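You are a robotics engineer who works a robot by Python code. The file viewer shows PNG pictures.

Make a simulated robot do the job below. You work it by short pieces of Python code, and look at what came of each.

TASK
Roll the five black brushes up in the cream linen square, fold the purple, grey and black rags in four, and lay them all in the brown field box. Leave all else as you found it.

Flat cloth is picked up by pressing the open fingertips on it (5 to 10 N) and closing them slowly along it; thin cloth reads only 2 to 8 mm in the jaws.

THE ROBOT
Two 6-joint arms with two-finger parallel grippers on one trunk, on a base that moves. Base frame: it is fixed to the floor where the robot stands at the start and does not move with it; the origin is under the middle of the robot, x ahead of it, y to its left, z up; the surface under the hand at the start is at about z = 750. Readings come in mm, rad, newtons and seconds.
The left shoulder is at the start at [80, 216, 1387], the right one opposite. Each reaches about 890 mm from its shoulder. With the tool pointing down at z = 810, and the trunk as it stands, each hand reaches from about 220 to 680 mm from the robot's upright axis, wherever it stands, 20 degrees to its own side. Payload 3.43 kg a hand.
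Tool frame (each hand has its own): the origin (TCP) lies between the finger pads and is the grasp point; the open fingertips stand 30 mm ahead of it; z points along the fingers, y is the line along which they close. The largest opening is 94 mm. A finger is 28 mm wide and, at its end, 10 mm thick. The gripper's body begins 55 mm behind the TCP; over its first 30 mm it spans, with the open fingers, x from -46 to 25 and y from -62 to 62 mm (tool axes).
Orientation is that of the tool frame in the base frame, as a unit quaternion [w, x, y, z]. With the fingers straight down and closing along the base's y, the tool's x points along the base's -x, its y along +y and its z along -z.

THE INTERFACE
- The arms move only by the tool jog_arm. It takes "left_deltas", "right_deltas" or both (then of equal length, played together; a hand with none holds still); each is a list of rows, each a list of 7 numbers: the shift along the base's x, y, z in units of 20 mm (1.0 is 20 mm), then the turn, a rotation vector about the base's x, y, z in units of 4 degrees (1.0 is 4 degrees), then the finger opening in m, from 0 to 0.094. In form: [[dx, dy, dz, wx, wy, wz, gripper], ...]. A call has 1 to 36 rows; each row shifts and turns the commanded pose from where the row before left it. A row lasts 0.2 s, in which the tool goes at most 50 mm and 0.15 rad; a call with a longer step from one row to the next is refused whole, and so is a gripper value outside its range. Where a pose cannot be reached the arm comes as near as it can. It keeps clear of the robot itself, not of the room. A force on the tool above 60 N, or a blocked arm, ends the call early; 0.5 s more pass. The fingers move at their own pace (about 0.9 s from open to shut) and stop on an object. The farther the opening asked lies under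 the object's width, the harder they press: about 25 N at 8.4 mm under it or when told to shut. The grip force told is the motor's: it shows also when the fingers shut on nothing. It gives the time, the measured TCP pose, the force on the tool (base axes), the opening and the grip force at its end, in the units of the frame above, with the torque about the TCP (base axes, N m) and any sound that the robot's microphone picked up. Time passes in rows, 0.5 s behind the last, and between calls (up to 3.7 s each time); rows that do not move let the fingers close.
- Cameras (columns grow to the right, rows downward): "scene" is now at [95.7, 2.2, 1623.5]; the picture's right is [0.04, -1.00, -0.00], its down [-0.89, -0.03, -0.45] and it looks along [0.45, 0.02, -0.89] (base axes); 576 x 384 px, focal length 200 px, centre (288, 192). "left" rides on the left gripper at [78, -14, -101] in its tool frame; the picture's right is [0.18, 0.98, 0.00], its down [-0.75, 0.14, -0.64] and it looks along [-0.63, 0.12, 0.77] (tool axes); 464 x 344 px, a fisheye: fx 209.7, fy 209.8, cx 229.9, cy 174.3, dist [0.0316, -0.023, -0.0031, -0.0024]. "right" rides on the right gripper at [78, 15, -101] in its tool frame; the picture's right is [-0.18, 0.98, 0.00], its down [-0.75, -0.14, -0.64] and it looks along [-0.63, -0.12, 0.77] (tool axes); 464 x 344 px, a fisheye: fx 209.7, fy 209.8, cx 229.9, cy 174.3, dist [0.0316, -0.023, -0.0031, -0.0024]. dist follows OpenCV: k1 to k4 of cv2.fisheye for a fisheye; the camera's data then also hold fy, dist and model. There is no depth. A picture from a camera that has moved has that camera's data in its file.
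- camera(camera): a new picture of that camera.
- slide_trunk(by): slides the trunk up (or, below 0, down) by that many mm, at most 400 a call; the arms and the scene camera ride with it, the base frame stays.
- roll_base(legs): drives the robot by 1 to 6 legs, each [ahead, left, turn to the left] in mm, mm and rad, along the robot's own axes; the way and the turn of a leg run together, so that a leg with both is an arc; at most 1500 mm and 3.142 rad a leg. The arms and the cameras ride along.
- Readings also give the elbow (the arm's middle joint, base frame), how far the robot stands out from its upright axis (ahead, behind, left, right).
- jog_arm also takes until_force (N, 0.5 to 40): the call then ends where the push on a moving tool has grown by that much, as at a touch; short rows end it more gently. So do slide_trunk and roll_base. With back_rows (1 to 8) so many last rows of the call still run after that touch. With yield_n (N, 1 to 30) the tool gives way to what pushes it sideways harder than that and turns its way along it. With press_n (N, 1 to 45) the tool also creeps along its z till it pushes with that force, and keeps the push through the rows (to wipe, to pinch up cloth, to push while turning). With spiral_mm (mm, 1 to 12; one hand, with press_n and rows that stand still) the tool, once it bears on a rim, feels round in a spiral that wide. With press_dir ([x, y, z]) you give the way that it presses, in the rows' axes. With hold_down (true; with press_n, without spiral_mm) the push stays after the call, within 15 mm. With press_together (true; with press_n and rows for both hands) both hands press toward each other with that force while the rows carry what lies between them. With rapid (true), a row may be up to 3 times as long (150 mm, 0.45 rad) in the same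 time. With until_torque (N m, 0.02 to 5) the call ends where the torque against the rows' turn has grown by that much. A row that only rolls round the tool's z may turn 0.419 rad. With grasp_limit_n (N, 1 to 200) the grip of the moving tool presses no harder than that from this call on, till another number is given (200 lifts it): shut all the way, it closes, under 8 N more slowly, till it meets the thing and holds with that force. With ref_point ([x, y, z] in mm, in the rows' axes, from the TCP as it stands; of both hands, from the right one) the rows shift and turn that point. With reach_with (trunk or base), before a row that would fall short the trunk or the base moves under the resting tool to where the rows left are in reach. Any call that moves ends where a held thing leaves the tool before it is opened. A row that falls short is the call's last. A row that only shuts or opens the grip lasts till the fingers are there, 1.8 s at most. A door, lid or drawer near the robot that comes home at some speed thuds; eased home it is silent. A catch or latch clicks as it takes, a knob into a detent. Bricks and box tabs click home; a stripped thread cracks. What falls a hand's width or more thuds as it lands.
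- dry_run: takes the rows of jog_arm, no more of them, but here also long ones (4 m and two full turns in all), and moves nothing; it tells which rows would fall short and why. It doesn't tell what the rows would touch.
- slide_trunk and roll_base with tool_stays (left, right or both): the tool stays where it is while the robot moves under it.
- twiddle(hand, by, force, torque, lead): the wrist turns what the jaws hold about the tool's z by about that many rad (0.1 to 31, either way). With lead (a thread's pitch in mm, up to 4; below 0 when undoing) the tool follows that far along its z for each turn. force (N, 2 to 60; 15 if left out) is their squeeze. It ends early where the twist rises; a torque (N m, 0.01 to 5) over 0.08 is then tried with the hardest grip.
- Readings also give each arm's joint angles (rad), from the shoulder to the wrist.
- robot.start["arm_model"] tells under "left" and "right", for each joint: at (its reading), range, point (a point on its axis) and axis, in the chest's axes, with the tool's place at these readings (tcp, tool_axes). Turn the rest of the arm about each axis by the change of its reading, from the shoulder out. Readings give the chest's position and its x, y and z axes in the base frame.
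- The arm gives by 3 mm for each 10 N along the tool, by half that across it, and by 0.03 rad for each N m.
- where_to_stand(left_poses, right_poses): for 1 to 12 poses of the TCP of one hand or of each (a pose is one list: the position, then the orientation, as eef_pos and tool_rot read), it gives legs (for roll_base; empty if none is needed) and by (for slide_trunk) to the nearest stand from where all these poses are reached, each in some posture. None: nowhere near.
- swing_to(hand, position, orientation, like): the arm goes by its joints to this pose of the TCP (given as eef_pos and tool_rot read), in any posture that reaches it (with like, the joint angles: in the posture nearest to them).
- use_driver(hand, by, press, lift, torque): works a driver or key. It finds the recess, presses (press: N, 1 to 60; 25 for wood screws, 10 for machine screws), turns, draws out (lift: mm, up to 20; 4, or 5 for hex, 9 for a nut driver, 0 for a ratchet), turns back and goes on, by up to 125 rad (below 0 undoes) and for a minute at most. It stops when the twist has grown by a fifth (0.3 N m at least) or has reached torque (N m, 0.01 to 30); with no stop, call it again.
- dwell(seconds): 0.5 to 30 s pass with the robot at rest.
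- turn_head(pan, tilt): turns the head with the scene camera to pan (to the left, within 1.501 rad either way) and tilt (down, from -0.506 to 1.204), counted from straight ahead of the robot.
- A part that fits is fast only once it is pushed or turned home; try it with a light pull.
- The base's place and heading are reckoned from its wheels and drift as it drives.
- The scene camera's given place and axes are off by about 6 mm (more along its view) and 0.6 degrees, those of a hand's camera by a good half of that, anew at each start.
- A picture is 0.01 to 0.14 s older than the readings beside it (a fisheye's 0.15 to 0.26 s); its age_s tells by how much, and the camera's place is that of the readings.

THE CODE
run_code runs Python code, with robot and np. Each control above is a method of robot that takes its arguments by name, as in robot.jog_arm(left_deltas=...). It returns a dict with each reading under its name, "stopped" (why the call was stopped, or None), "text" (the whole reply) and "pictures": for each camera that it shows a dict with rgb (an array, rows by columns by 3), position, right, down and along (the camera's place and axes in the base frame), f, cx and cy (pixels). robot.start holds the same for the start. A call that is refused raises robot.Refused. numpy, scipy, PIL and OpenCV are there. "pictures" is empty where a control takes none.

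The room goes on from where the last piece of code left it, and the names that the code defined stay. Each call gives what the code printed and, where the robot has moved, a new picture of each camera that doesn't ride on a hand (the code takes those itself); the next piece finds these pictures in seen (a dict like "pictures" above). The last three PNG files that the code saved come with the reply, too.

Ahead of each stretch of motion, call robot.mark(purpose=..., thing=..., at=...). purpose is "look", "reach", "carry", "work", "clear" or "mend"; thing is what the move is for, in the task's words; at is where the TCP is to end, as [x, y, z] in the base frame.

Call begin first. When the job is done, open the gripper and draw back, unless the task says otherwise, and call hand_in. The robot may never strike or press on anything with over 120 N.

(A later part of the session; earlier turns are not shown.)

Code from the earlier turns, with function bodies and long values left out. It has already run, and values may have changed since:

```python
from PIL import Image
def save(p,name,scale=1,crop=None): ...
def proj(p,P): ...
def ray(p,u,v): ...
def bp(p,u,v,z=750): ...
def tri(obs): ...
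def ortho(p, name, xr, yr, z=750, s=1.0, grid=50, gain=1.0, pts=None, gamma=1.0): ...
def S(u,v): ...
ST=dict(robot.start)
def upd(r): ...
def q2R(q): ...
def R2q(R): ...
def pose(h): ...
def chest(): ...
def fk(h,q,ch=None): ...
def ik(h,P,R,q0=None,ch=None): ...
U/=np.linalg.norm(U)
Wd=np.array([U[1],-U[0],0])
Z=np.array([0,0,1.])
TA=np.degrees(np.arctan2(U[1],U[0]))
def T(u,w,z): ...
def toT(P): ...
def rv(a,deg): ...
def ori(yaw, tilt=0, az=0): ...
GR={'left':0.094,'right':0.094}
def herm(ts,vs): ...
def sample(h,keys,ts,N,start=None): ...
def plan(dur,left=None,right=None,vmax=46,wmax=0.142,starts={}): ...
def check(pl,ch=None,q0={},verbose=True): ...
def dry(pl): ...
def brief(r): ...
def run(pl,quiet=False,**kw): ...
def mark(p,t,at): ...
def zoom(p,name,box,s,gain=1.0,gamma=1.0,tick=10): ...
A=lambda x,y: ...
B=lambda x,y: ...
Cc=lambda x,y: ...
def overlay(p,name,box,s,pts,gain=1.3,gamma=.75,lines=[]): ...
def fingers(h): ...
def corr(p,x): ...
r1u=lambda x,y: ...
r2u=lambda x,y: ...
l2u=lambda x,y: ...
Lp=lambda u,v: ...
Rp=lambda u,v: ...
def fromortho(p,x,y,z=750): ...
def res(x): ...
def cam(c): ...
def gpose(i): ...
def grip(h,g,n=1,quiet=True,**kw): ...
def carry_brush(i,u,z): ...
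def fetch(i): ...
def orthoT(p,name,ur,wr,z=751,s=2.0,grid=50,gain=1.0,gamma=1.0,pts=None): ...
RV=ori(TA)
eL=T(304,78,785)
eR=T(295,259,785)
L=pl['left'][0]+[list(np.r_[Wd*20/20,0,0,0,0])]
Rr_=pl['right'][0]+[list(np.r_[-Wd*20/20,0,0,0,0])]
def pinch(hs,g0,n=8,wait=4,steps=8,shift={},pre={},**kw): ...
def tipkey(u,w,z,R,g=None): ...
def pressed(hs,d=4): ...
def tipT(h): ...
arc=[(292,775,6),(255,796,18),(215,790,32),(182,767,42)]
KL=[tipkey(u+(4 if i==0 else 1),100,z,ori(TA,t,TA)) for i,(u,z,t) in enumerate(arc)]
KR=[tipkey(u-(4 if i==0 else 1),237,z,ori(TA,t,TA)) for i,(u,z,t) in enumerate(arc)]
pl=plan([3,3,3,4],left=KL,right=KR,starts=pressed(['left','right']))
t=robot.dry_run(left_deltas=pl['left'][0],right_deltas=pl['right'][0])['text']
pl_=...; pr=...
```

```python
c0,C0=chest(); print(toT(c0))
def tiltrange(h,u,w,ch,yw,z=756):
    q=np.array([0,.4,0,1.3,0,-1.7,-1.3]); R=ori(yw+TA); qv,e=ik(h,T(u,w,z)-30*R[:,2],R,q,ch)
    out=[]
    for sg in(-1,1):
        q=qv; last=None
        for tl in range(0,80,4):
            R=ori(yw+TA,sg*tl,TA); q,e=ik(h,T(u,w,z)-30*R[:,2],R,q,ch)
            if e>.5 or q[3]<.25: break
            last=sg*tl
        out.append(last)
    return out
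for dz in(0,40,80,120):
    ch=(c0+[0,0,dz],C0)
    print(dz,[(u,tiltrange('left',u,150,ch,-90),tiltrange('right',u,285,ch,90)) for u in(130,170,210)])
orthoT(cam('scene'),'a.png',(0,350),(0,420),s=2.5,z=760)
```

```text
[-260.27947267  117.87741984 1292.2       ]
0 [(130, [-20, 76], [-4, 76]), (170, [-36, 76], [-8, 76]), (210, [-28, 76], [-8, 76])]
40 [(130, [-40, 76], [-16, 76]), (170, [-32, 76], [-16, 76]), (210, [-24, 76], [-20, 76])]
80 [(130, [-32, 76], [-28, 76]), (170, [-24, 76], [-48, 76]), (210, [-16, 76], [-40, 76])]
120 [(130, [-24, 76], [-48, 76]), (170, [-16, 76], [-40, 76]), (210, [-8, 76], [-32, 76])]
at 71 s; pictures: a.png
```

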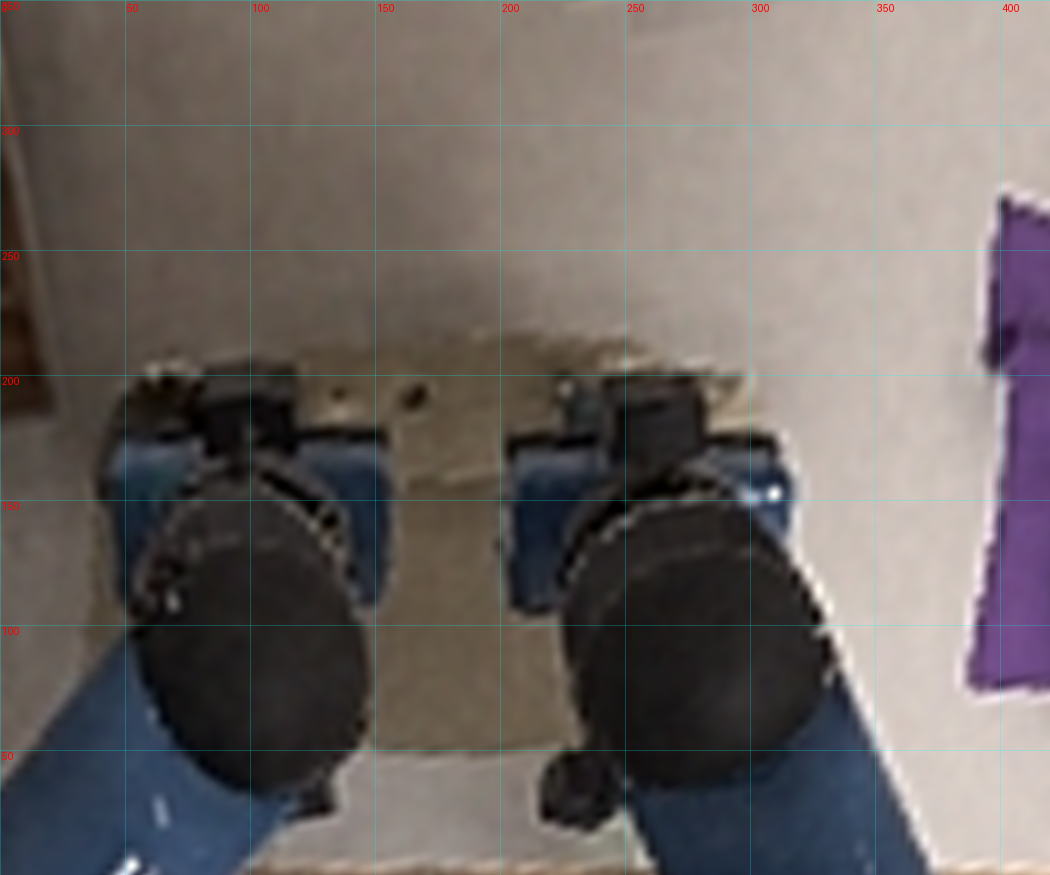

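```python
mark('clear','cream linen square',pose('right')[0]-22*U+20*Z)
grip(['left','right'],0.05)
pl=plan([3],left=[(pose('left')[0]-24*U+16*Z-4*Wd,None)],right=[(pose('right')[0]-24*U+16*Z+4*Wd,None)])
run(pl,quiet=True)
pr0=cam('right'); pl0=cam('left')
mark('clear','cream linen square',pose('right')[0]+75*Z)
r=upd(robot.slide_trunk(by=75)); brief(r)
pr=cam('right'); pl_=cam('left'); ps=cam('scene')
save(pr0,'a.png',2); save(pl_,'b.png',2); orthoT(ps,'c.png',(0,350),(0,420),s=2.5,z=760)
```

```text
stopped=None t=75.1
 left T[138.8  96.2 877.8] F[-1.8, -1.1, -0.7] open 49.9 gf 0.1
 right T[136.8 241.1 878.5] F[1.0, -1.2, 0.0] open 50.4 gf 0.1
at 75 s; pictures: scene, a.png, b.png, c.png
```

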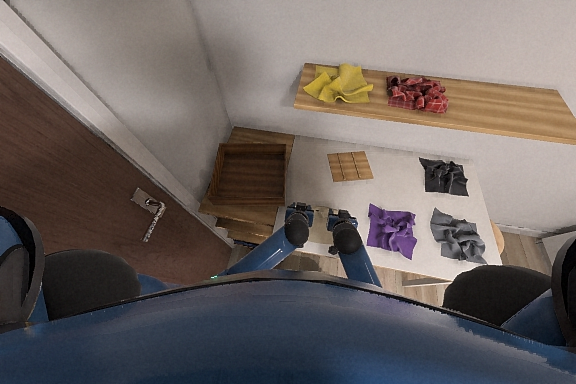

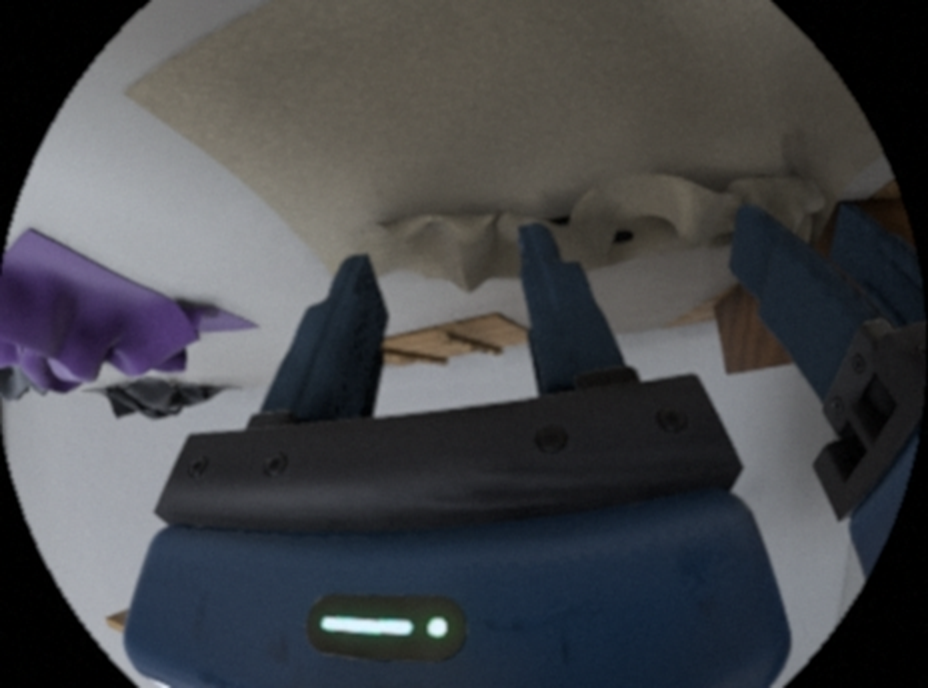

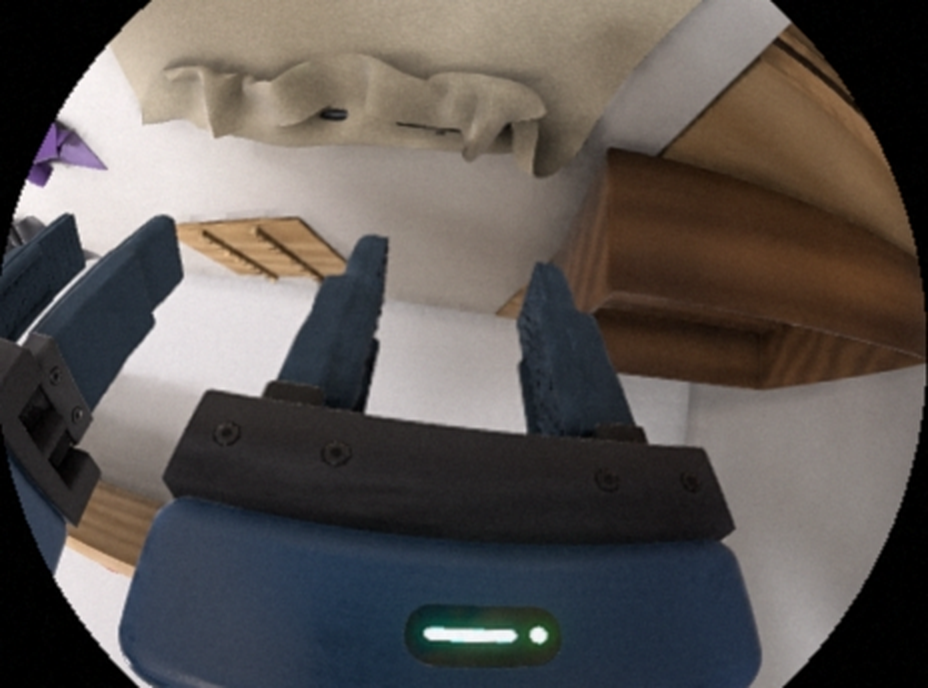

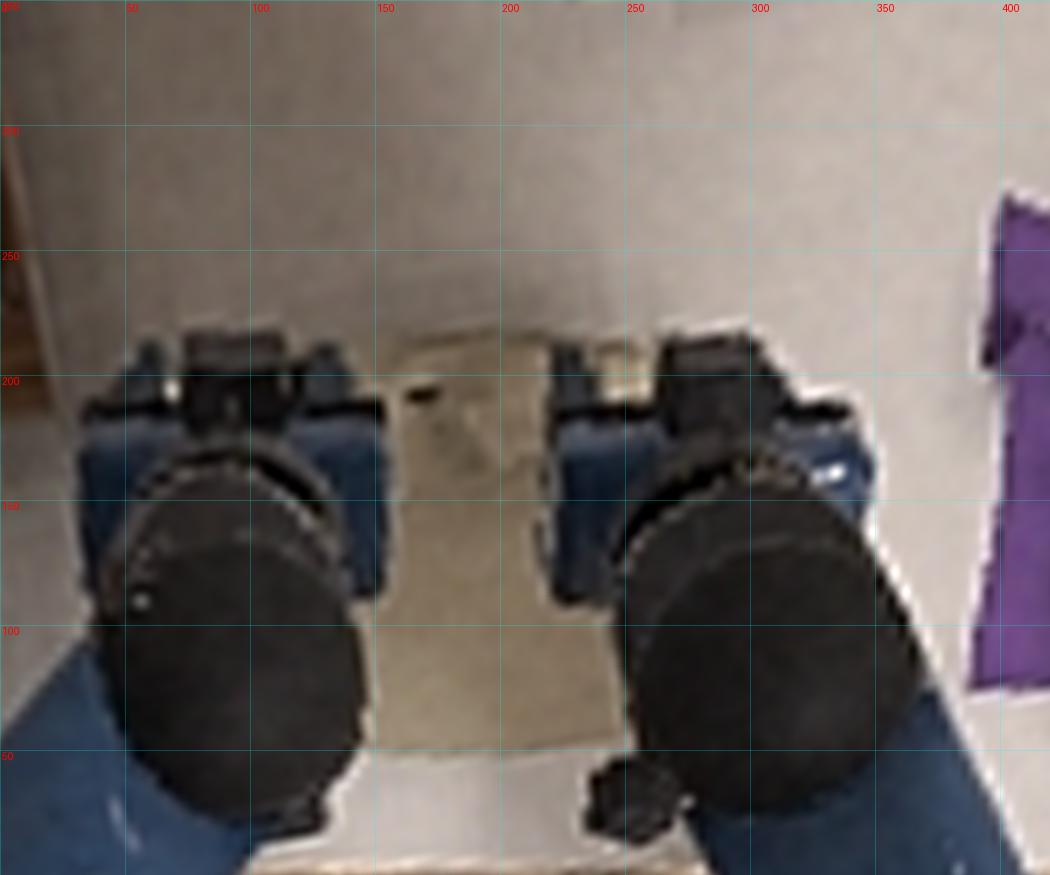

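```python
orthoT(pr,'a.png',(90,260),(0,340),z=760,s=4,grid=20,gain=1.3);orthoT(pl_,'b.png',(90,260),(0,340),z=760,s=4,grid=20,gain=1.3)
im=Image.fromarray(pl_['rgb'][0:130,40:320]).rotate(180).resize((1400,650),Image.BICUBIC); im2=Image.fromarray(pr['rgb'][0:130,140:420]).rotate(180).resize((1400,650),Image.BICUBIC)
o=Image.new('RGB',(1400,1300)); o.paste(im,(0,0)); o.paste(im2,(0,650)); o.save('c.png')
```

```text
at 75 s; pictures: a.png, b.png, c.png
```

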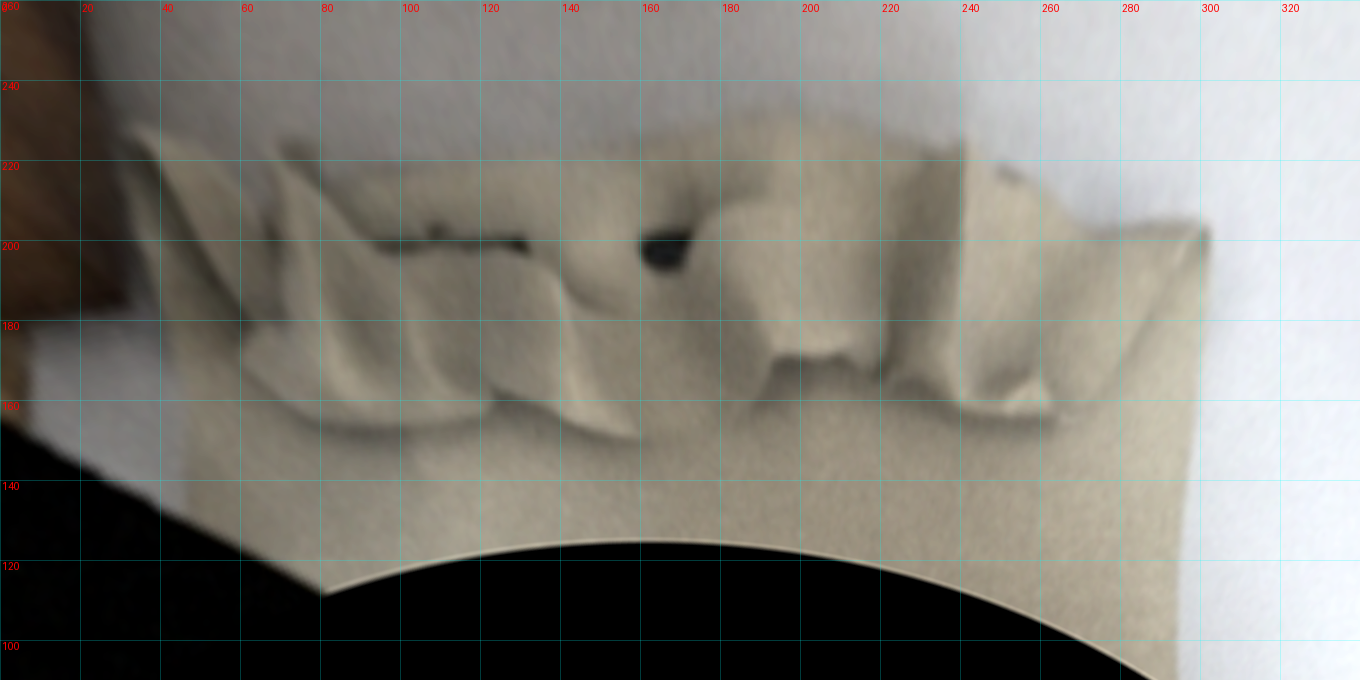

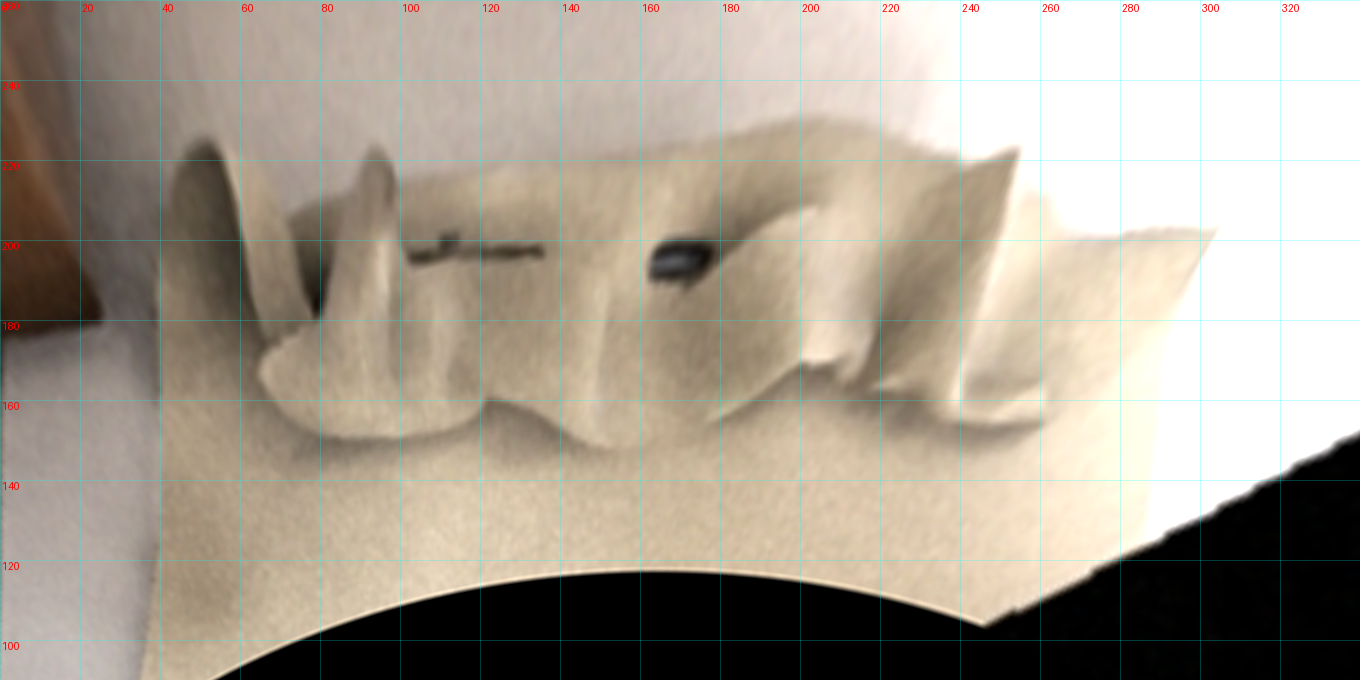

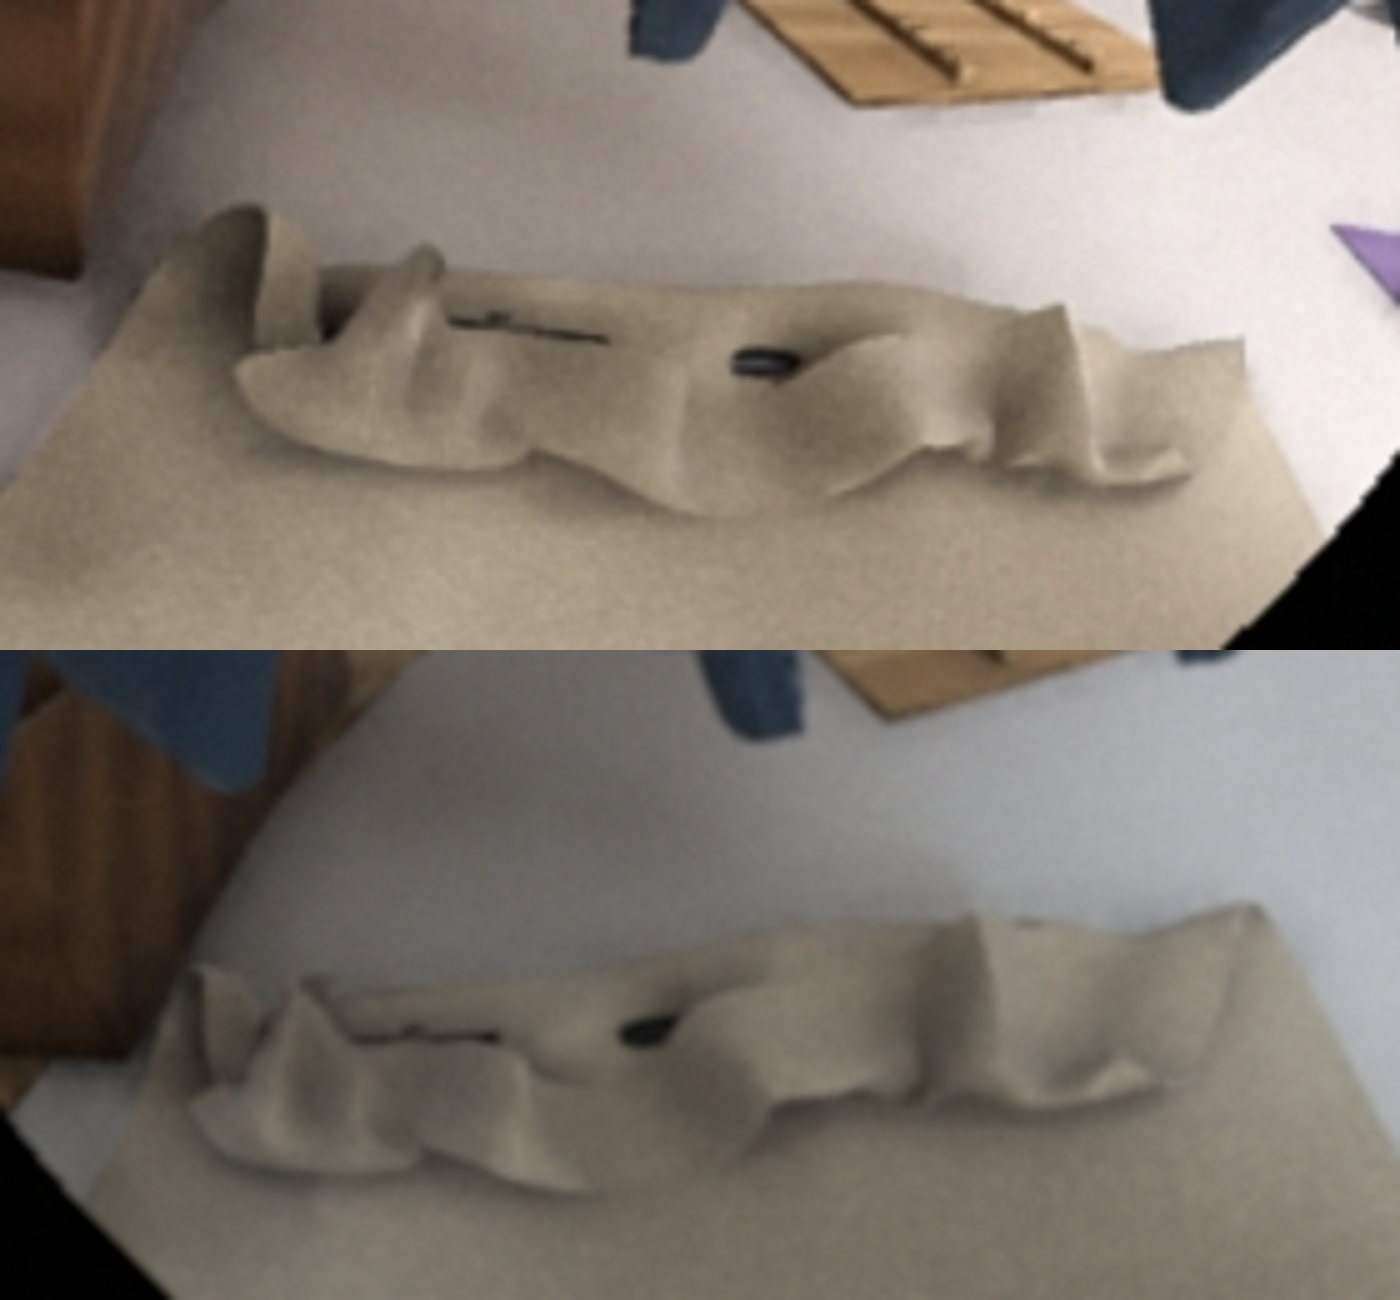

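```python
c0,C0=chest(); ch=(c0,C0)
print([(u,tiltrange('left',u,105,ch,-90,785),tiltrange('right',u,228,ch,90,785)) for u in(150,175,200,225)])
oL=lambda t:ori(TA-90,t,TA); oR=lambda t:ori(TA+90,t,TA)
KL=[tipkey(178,88,835,ori(TA-45,20,TA),0.066),tipkey(196,98,805,oL(2),0.066),tipkey(198,104,787,oL(-2),0.066)]
KR=[tipkey(178,252,835,ori(TA+45,20,TA),0.066),tipkey(196,238,805,oR(2),0.066),tipkey(198,229,787,oR(-2),0.066)]
pl=plan([7,7,2.5],left=KL,right=KR)
check(pl); t=robot.dry_run(left_deltas=pl['left'][0],right_deltas=pl['right'][0])['text']; print(t)
if 'every row' in t:
    mark('reach','cream linen square with the brushes',KR[-1][0]); run(pl)
    pr=cam('right'); pl_=cam('left')
    orthoT(pr,'a.png',(110,270),(120,340),z=760,s=5,grid=10,gain=1.3);orthoT(pl_,'b.png',(110,270),(0,220),z=760,s=5,grid=10,gain=1.3)
```

```text
[(150, [-36, 76], [-16, 76]), (175, [-32, 76], [-20, 76]), (200, [-28, 76], [-24, 76]), (225, [-24, 76], [-40, 76])]
left rows 20 ikerr 0.0 shelf 145 elbow z 1003 maxdq 0.16 q5min 1.23 qend [-0.61  0.32  0.    1.33  0.02 -1.68 -1.1 ]
right rows 20 ikerr 0.0 shelf 145 elbow z 1003 maxdq 0.17 q5min 1.04 qend [-0.11  0.03  0.    1.7   0.01 -1.77 -1.32]
every row is in reach
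stopped=None t=79.5
 left T[199.1 104.4 817.4] F[0.2, -0.1, -0.8] open 65.8 gf 0.0
 right T[198.9 228.5 817.2] F[-0.5, -1.1, 0.9] open 66.5 gf 0.0
at 80 s; pictures: scene, a.png, b.png
```

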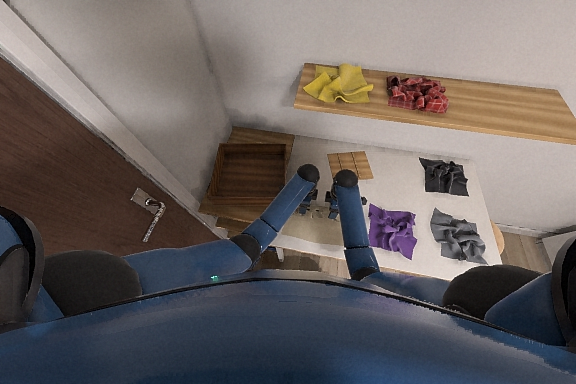

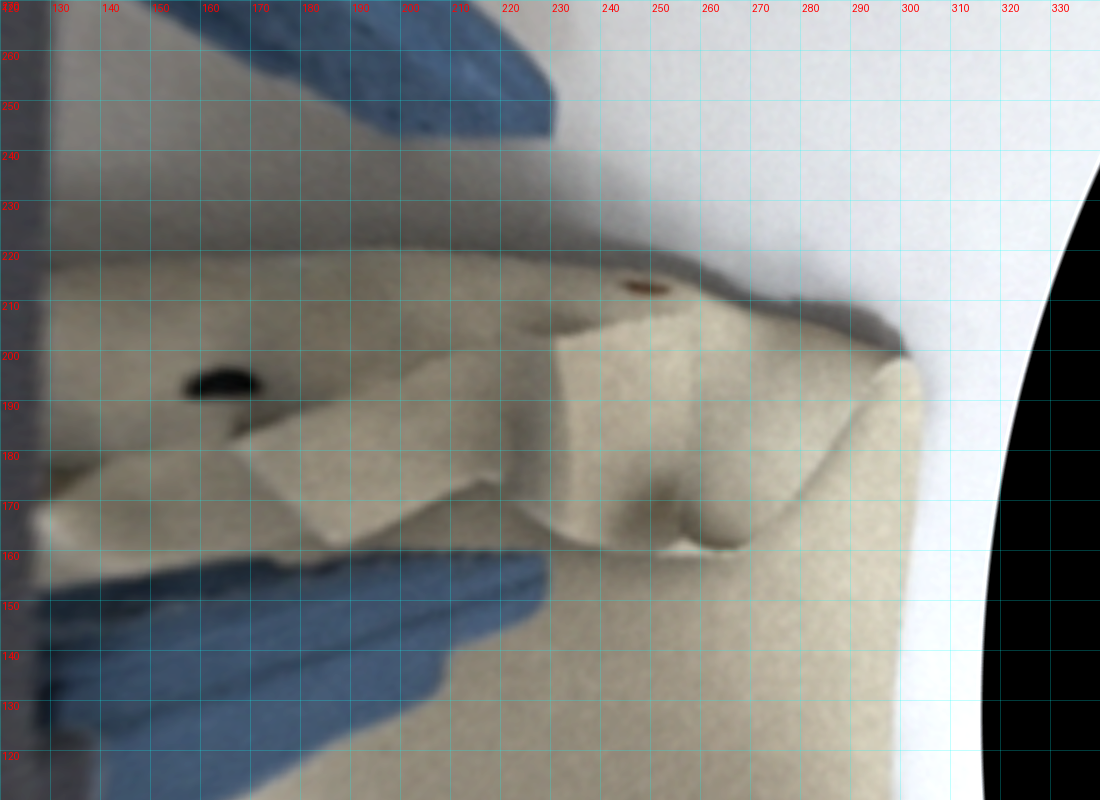

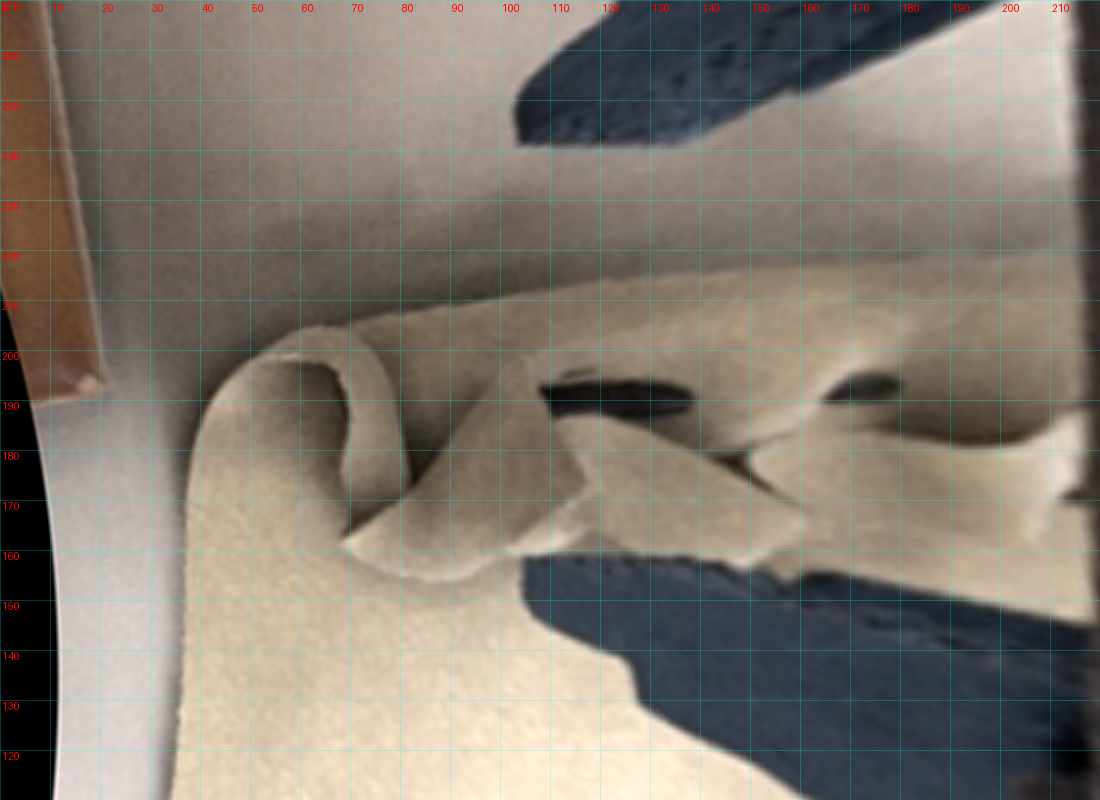

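```python
pl=plan([3],left=[tipkey(194.5,104,762,oL(-2))],right=[tipkey(196.5,226,762,oR(-2))])
t=robot.dry_run(left_deltas=pl['left'][0],right_deltas=pl['right'][0])['text']; print(t); assert 'every row' in t
mark('reach','cream linen square with the brushes',T(197,226,785)); run(pl,quiet=True)
r=upd(robot.jog_arm(left_deltas=[[0,0,0,0,0,0,.066]]*5,right_deltas=[[0,0,0,0,0,0,.066]]*5,press_n=4)); brief(r)
pr=cam('right'); pl_=cam('left')
zoom(pr,'a.png',(100,0,360,220),4,1.3,.8,50); zoom(pl_,'b.png',(100,0,360,220),4,1.2,.9,50)
```

```text
every row is in reach
stopped=None t=82.0
 left T[194.7 104.  784.3] F[0.7, 0.4, -0.7] open 65.8 gf 0.1
 right T[196.6 226.6 785.1] F[1.3, -1.7, 0.0] open 66.5 gf 0.2
at 82 s; pictures: scene, a.png, b.png
```

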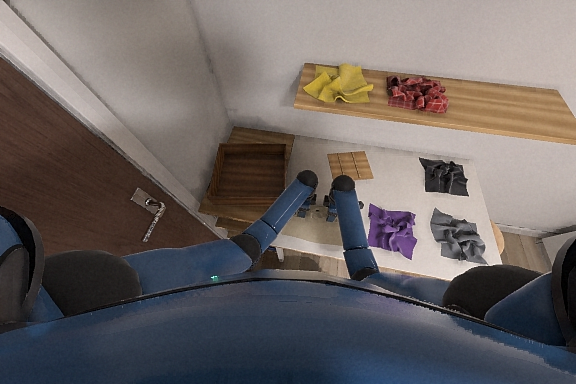

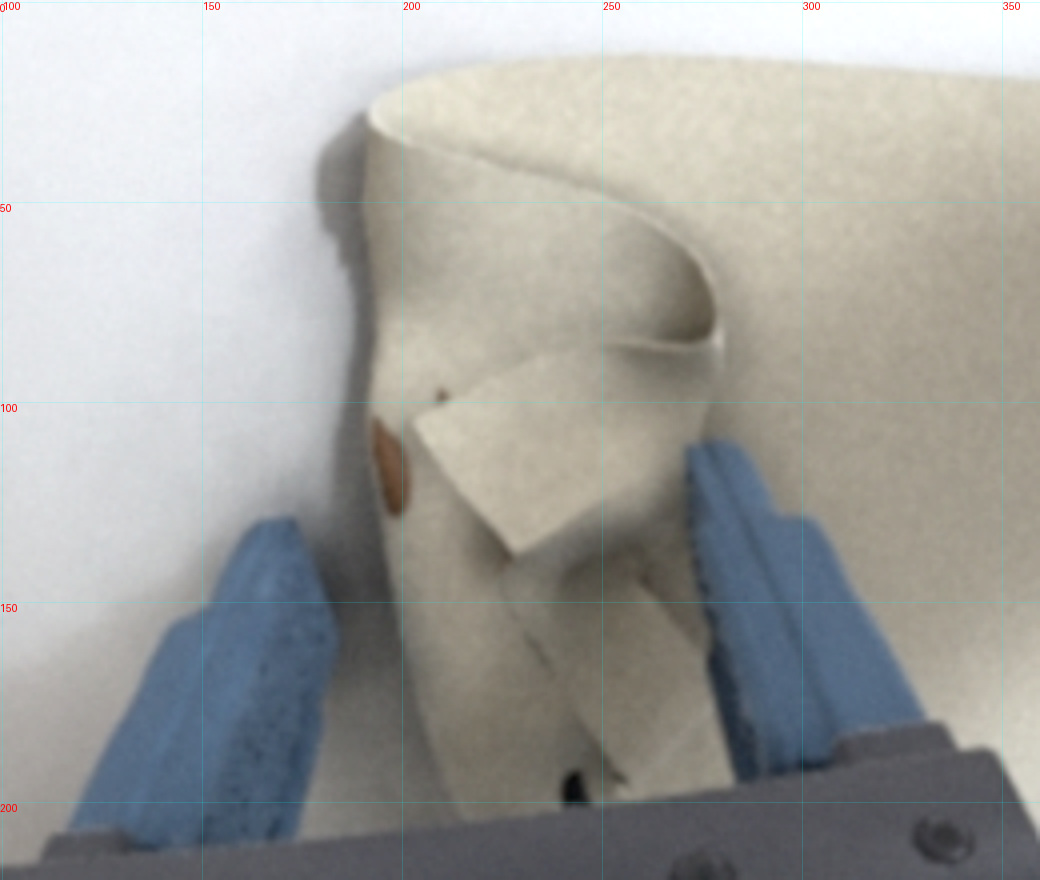

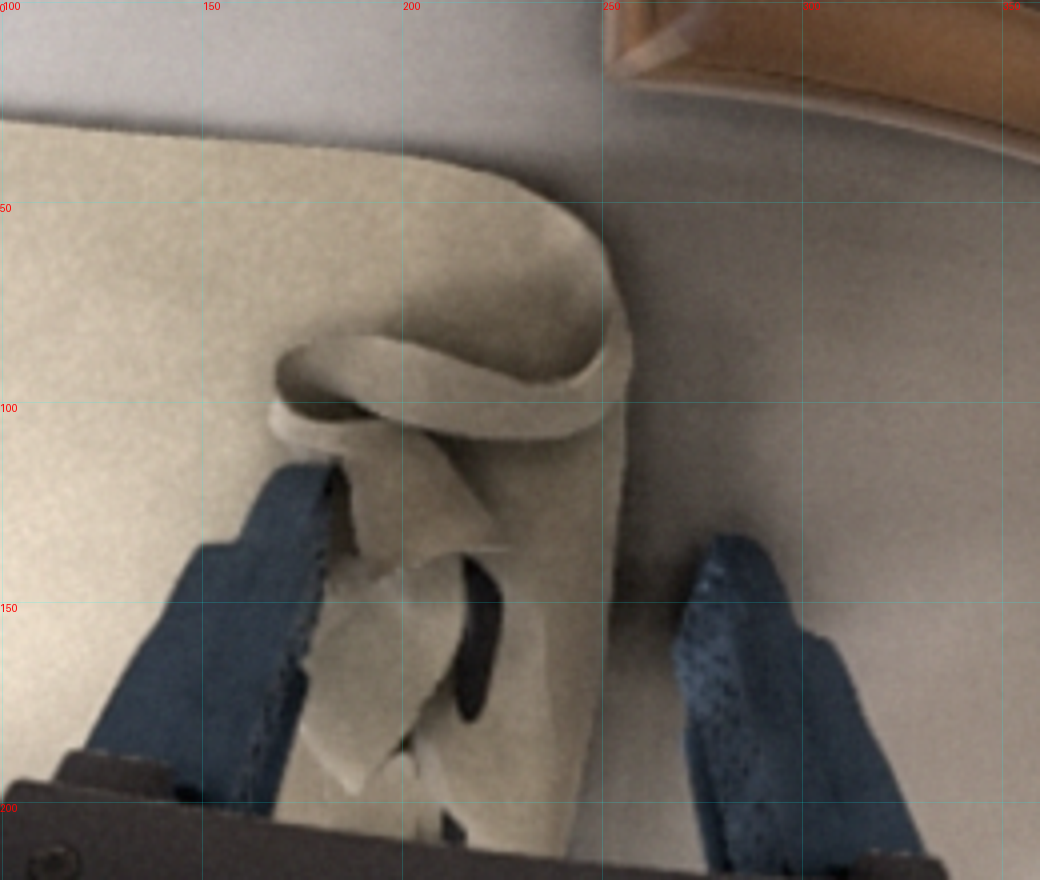

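```python
def rowsfor(gs,shifts):
    a=np.zeros((len(gs),7)); a[:,6]=gs; a[:,:3]=np.array(shifts)/20; return a.tolist()
gs=[.066]*4+list(np.linspace(.066,.018,10)[1:])+[.018]
sh=[-2*Z]+[0*Z]*4+[-2.2*U]*9
mark('work','cream linen square with the brushes',T(177,226,783))
r=upd(robot.jog_arm(left_deltas=rowsfor(gs,sh),right_deltas=rowsfor(gs,sh),press_n=4,grasp_limit_n=10)); brief(r); GR.update(left=.018,right=.018)
pr=cam('right'); pl_=cam('left')
zoom(pr,'a.png',(100,0,360,220),4,1.3,.8,50); zoom(pl_,'b.png',(100,0,360,220),4,1.2,.9,50); zoom(cam('scene'),'c.png',(260,160,380,260),8,tick=1000)
```

```text
stopped=None t=85.8
 left T[175.4 104.7 781.2] F[0.9, -0.7, 3.9] open 24.8 gf 7.7
 right T[176.2 226.  782.5] F[0.2, -0.6, 4.7] open 21.4 gf 3.0
at 87 s; pictures: scene, a.png, b.png, c.png
```

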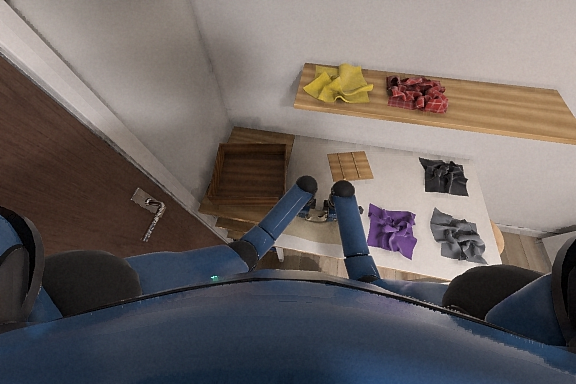

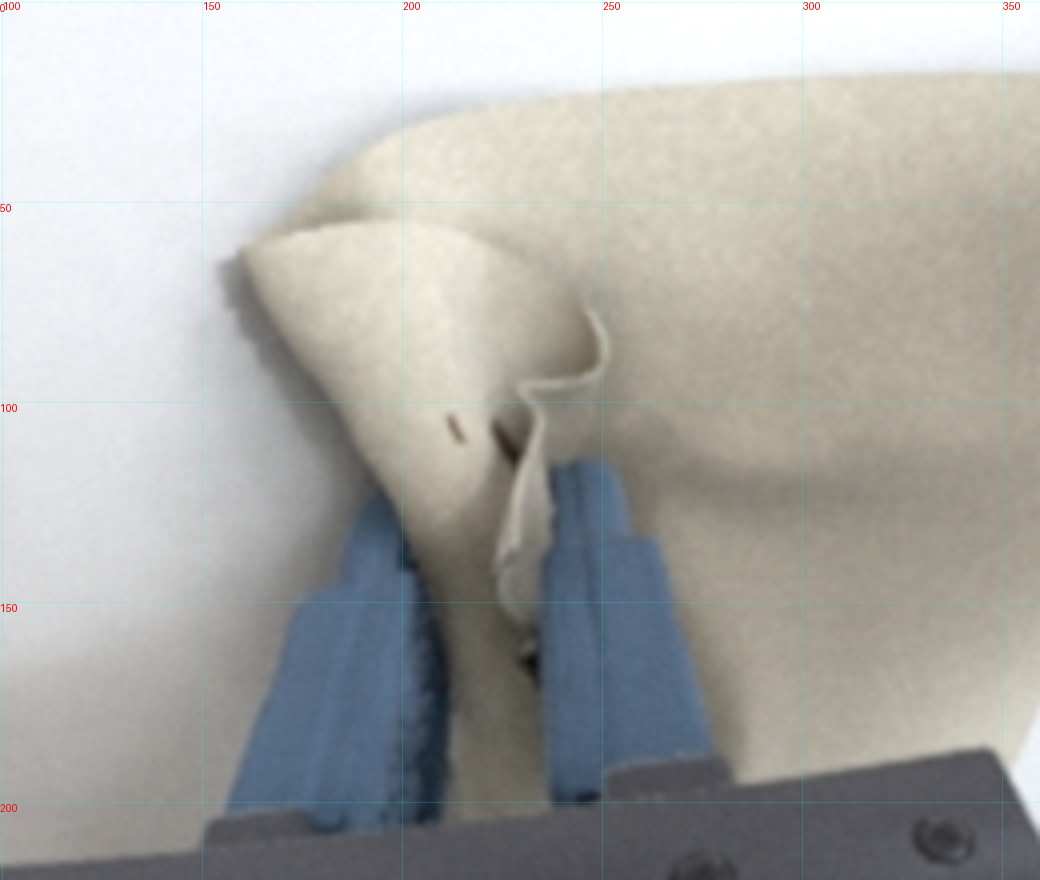

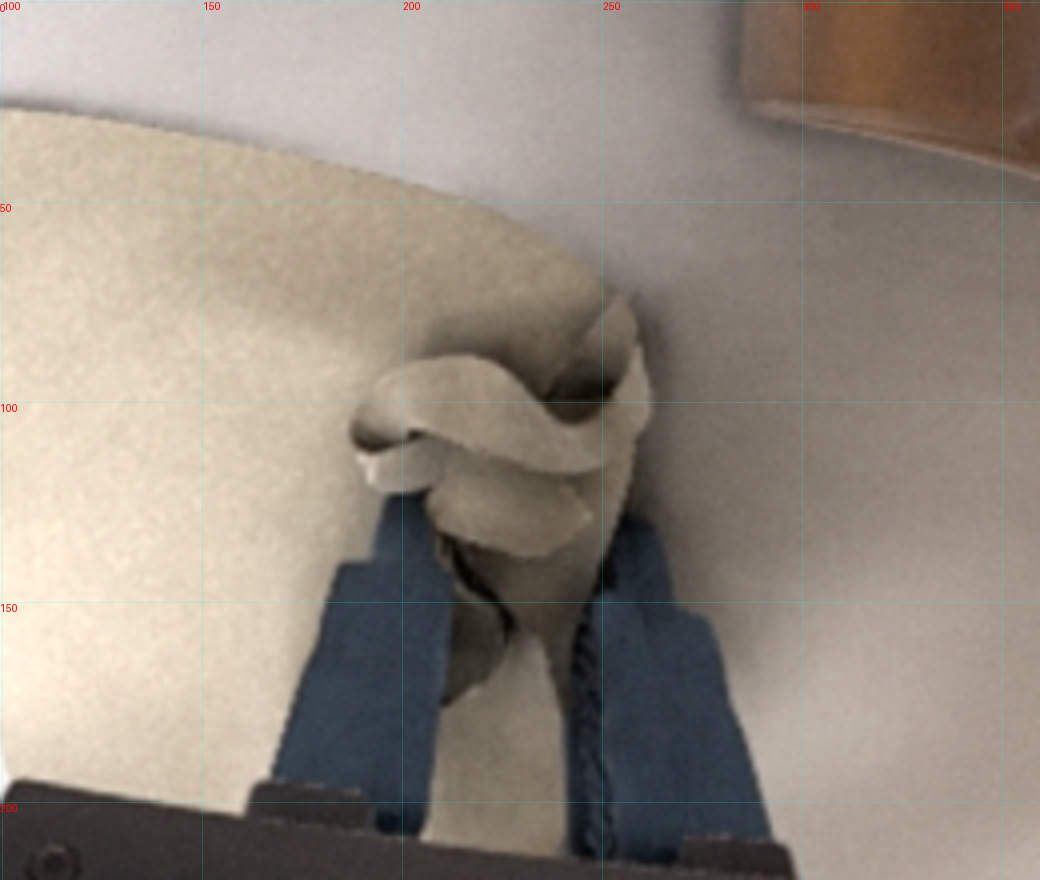

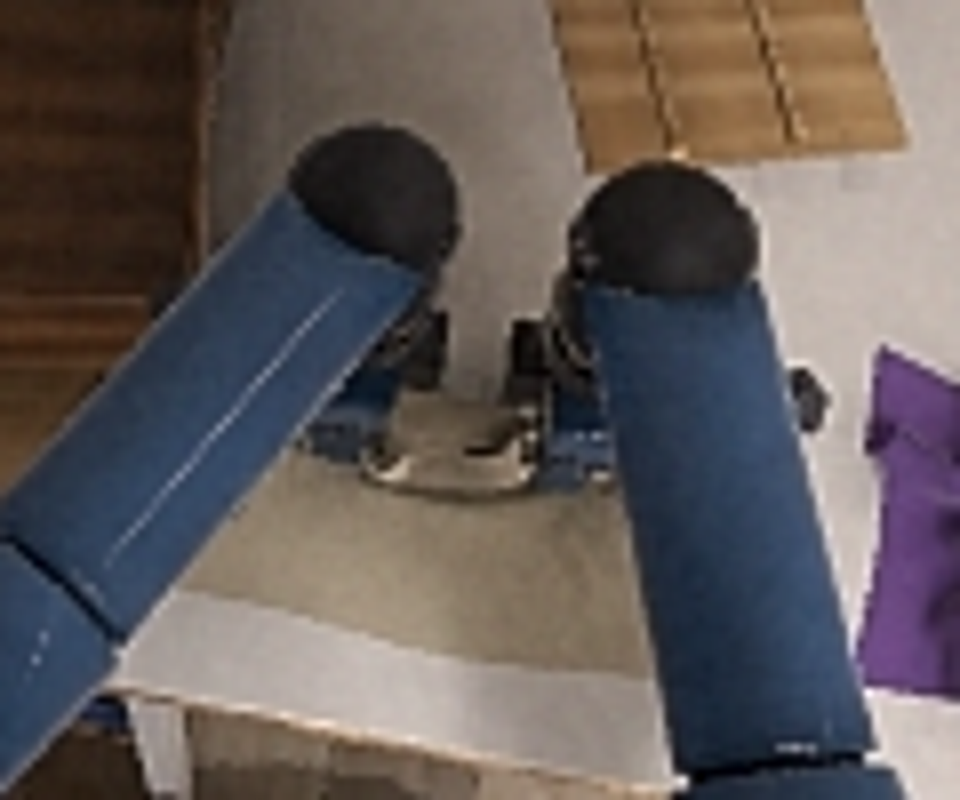

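```python
def tiltof(h):
    a=pose(h)[1][:,2]; return np.degrees(np.arctan2(a@U,-a[2]))
OH={'left':oL,'right':oR}
def cen_key(h,u,w,z,t,d=10,g=None):
    R=OH[h](t); return (T(u,w,z)-(30-d)*R[:,2],R,g)
def piv_key(h,u,w,z,t,half):
    R=OH[h](t); p=np.cos(np.radians(t))*U+np.sin(np.radians(t))*Z
    return (T(u,w,z)+half*p-30*R[:,2],R,None)
mark('work','cream linen square with the brushes',T(182,226,788))
grip(['left','right'],0,quiet=False)
K={h:[piv_key(h,154+58*f,w,754+2*f,-2+68*f,ST[h+'_opening']/2+10) for f in(.25,.5,.75,1)] for h,w in(('left',104),('right',226))}
pl=plan([3.5,2.5,2.5,3.5],starts=pressed(['left','right'],2),**K)
check(pl); t=robot.dry_run(left_deltas=pl['left'][0],right_deltas=pl['right'][0])['text']; print(t); assert 'every row' in t
run(pl); print(tipT('left'),tipT('right'))
pr=cam('right'); pl_=cam('left')
zoom(pr,'a.png',(80,0,380,220),3.5,1.3,.8,50); zoom(pl_,'b.png',(80,0,380,220),3.5,1.2,.9,50); zoom(cam('scene'),'c.png',(260,160,380,260),8,tick=1000)
```

```text
stopped=None t=87.6
 left T[174.9 104.6 781.2] F[0.7, -1.0, 4.0] open 24.4 gf 8.2
 right T[176.3 225.7 782.8] F[0.8, -1.4, 5.8] open 19.1 gf 9.0
left rows 12 ikerr 0.0 shelf 186 elbow z 1003 maxdq 0.21 q5min 0.72 qend [-0.91 -0.07  0.    1.33 -1.28 -0.72 -0.  ]
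right rows 12 ikerr 0.0 shelf 183 elbow z 1003 maxdq 0.28 q5min 0.5 qend [-0.4  -0.38  0.    1.59 -1.36 -0.5   0.  ]
every row is in reach
stopped=None t=90.7
 left T[193.2 103.4 786.6] F[-2.3, 3.0, 1.3] open 15.2 gf 8.6
 right T[193.  226.7 785. ] F[0.2, -1.1, 3.2] open 13.6 gf 8.9
[220.50823372 103.35169924 774.16136954] [220.39927329 226.55650737 772.81283926]
at 91 s; pictures: scene, a.png, b.png, c.png
```

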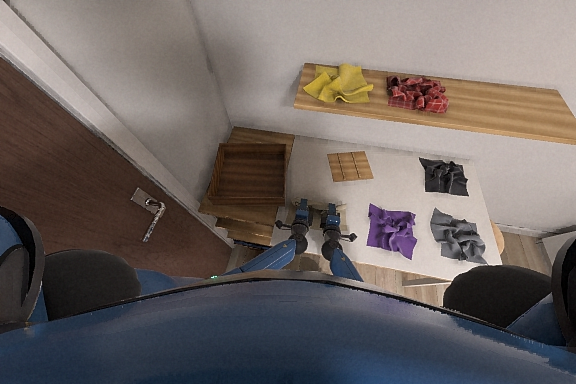

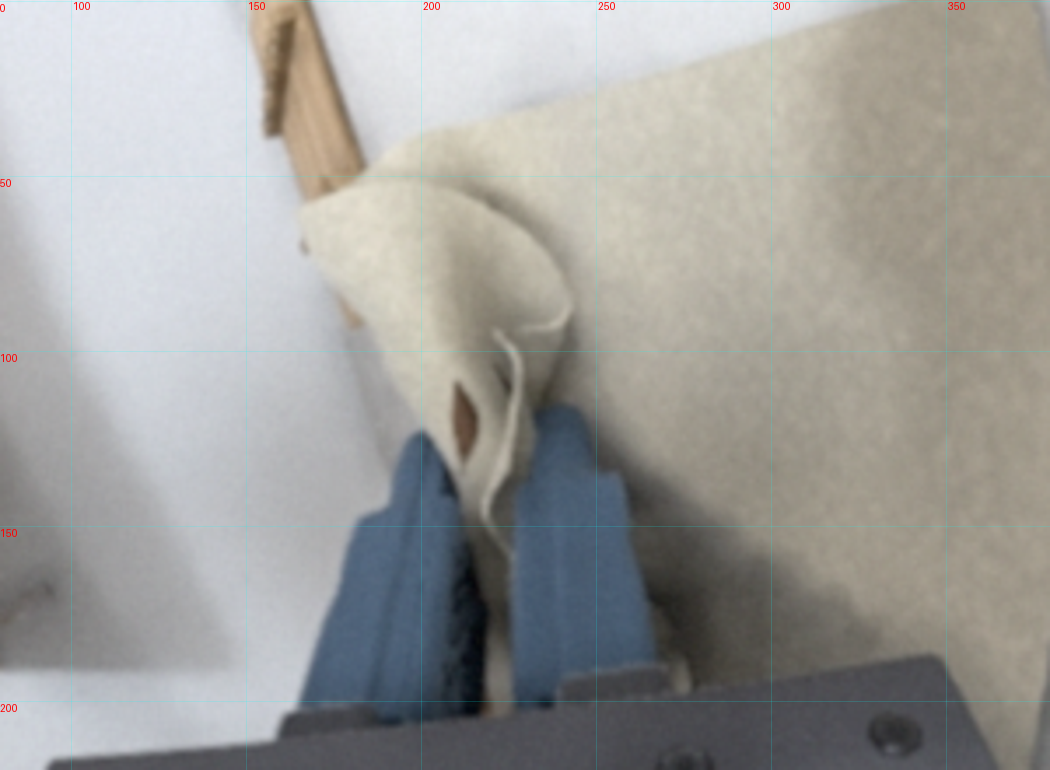

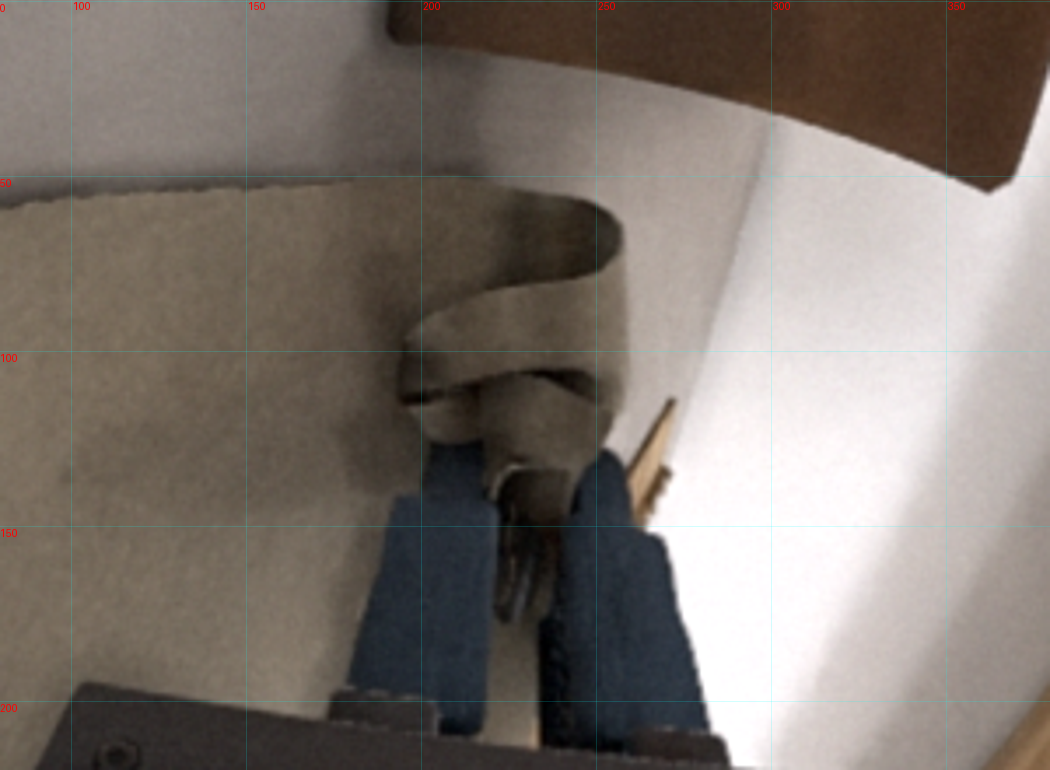

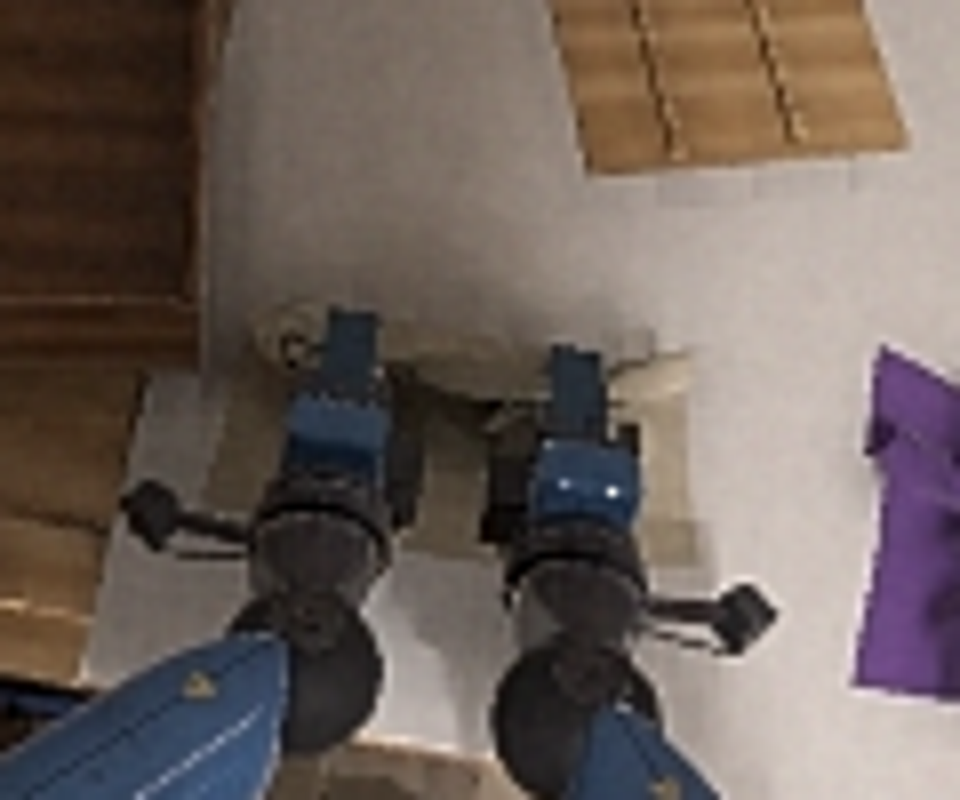

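```python
zoom(pl_,'b.png',(170,40,290,215),7,2.2,.7,50); zoom(pr,'a.png',(150,30,290,215),7,1.5,.7,50); orthoT(cam('scene'),'c.png',(60,290),(0,340),s=4,z=772,grid=20,gain=1.4)
```

```text
at 91 s; pictures: b.png, a.png, c.png
```

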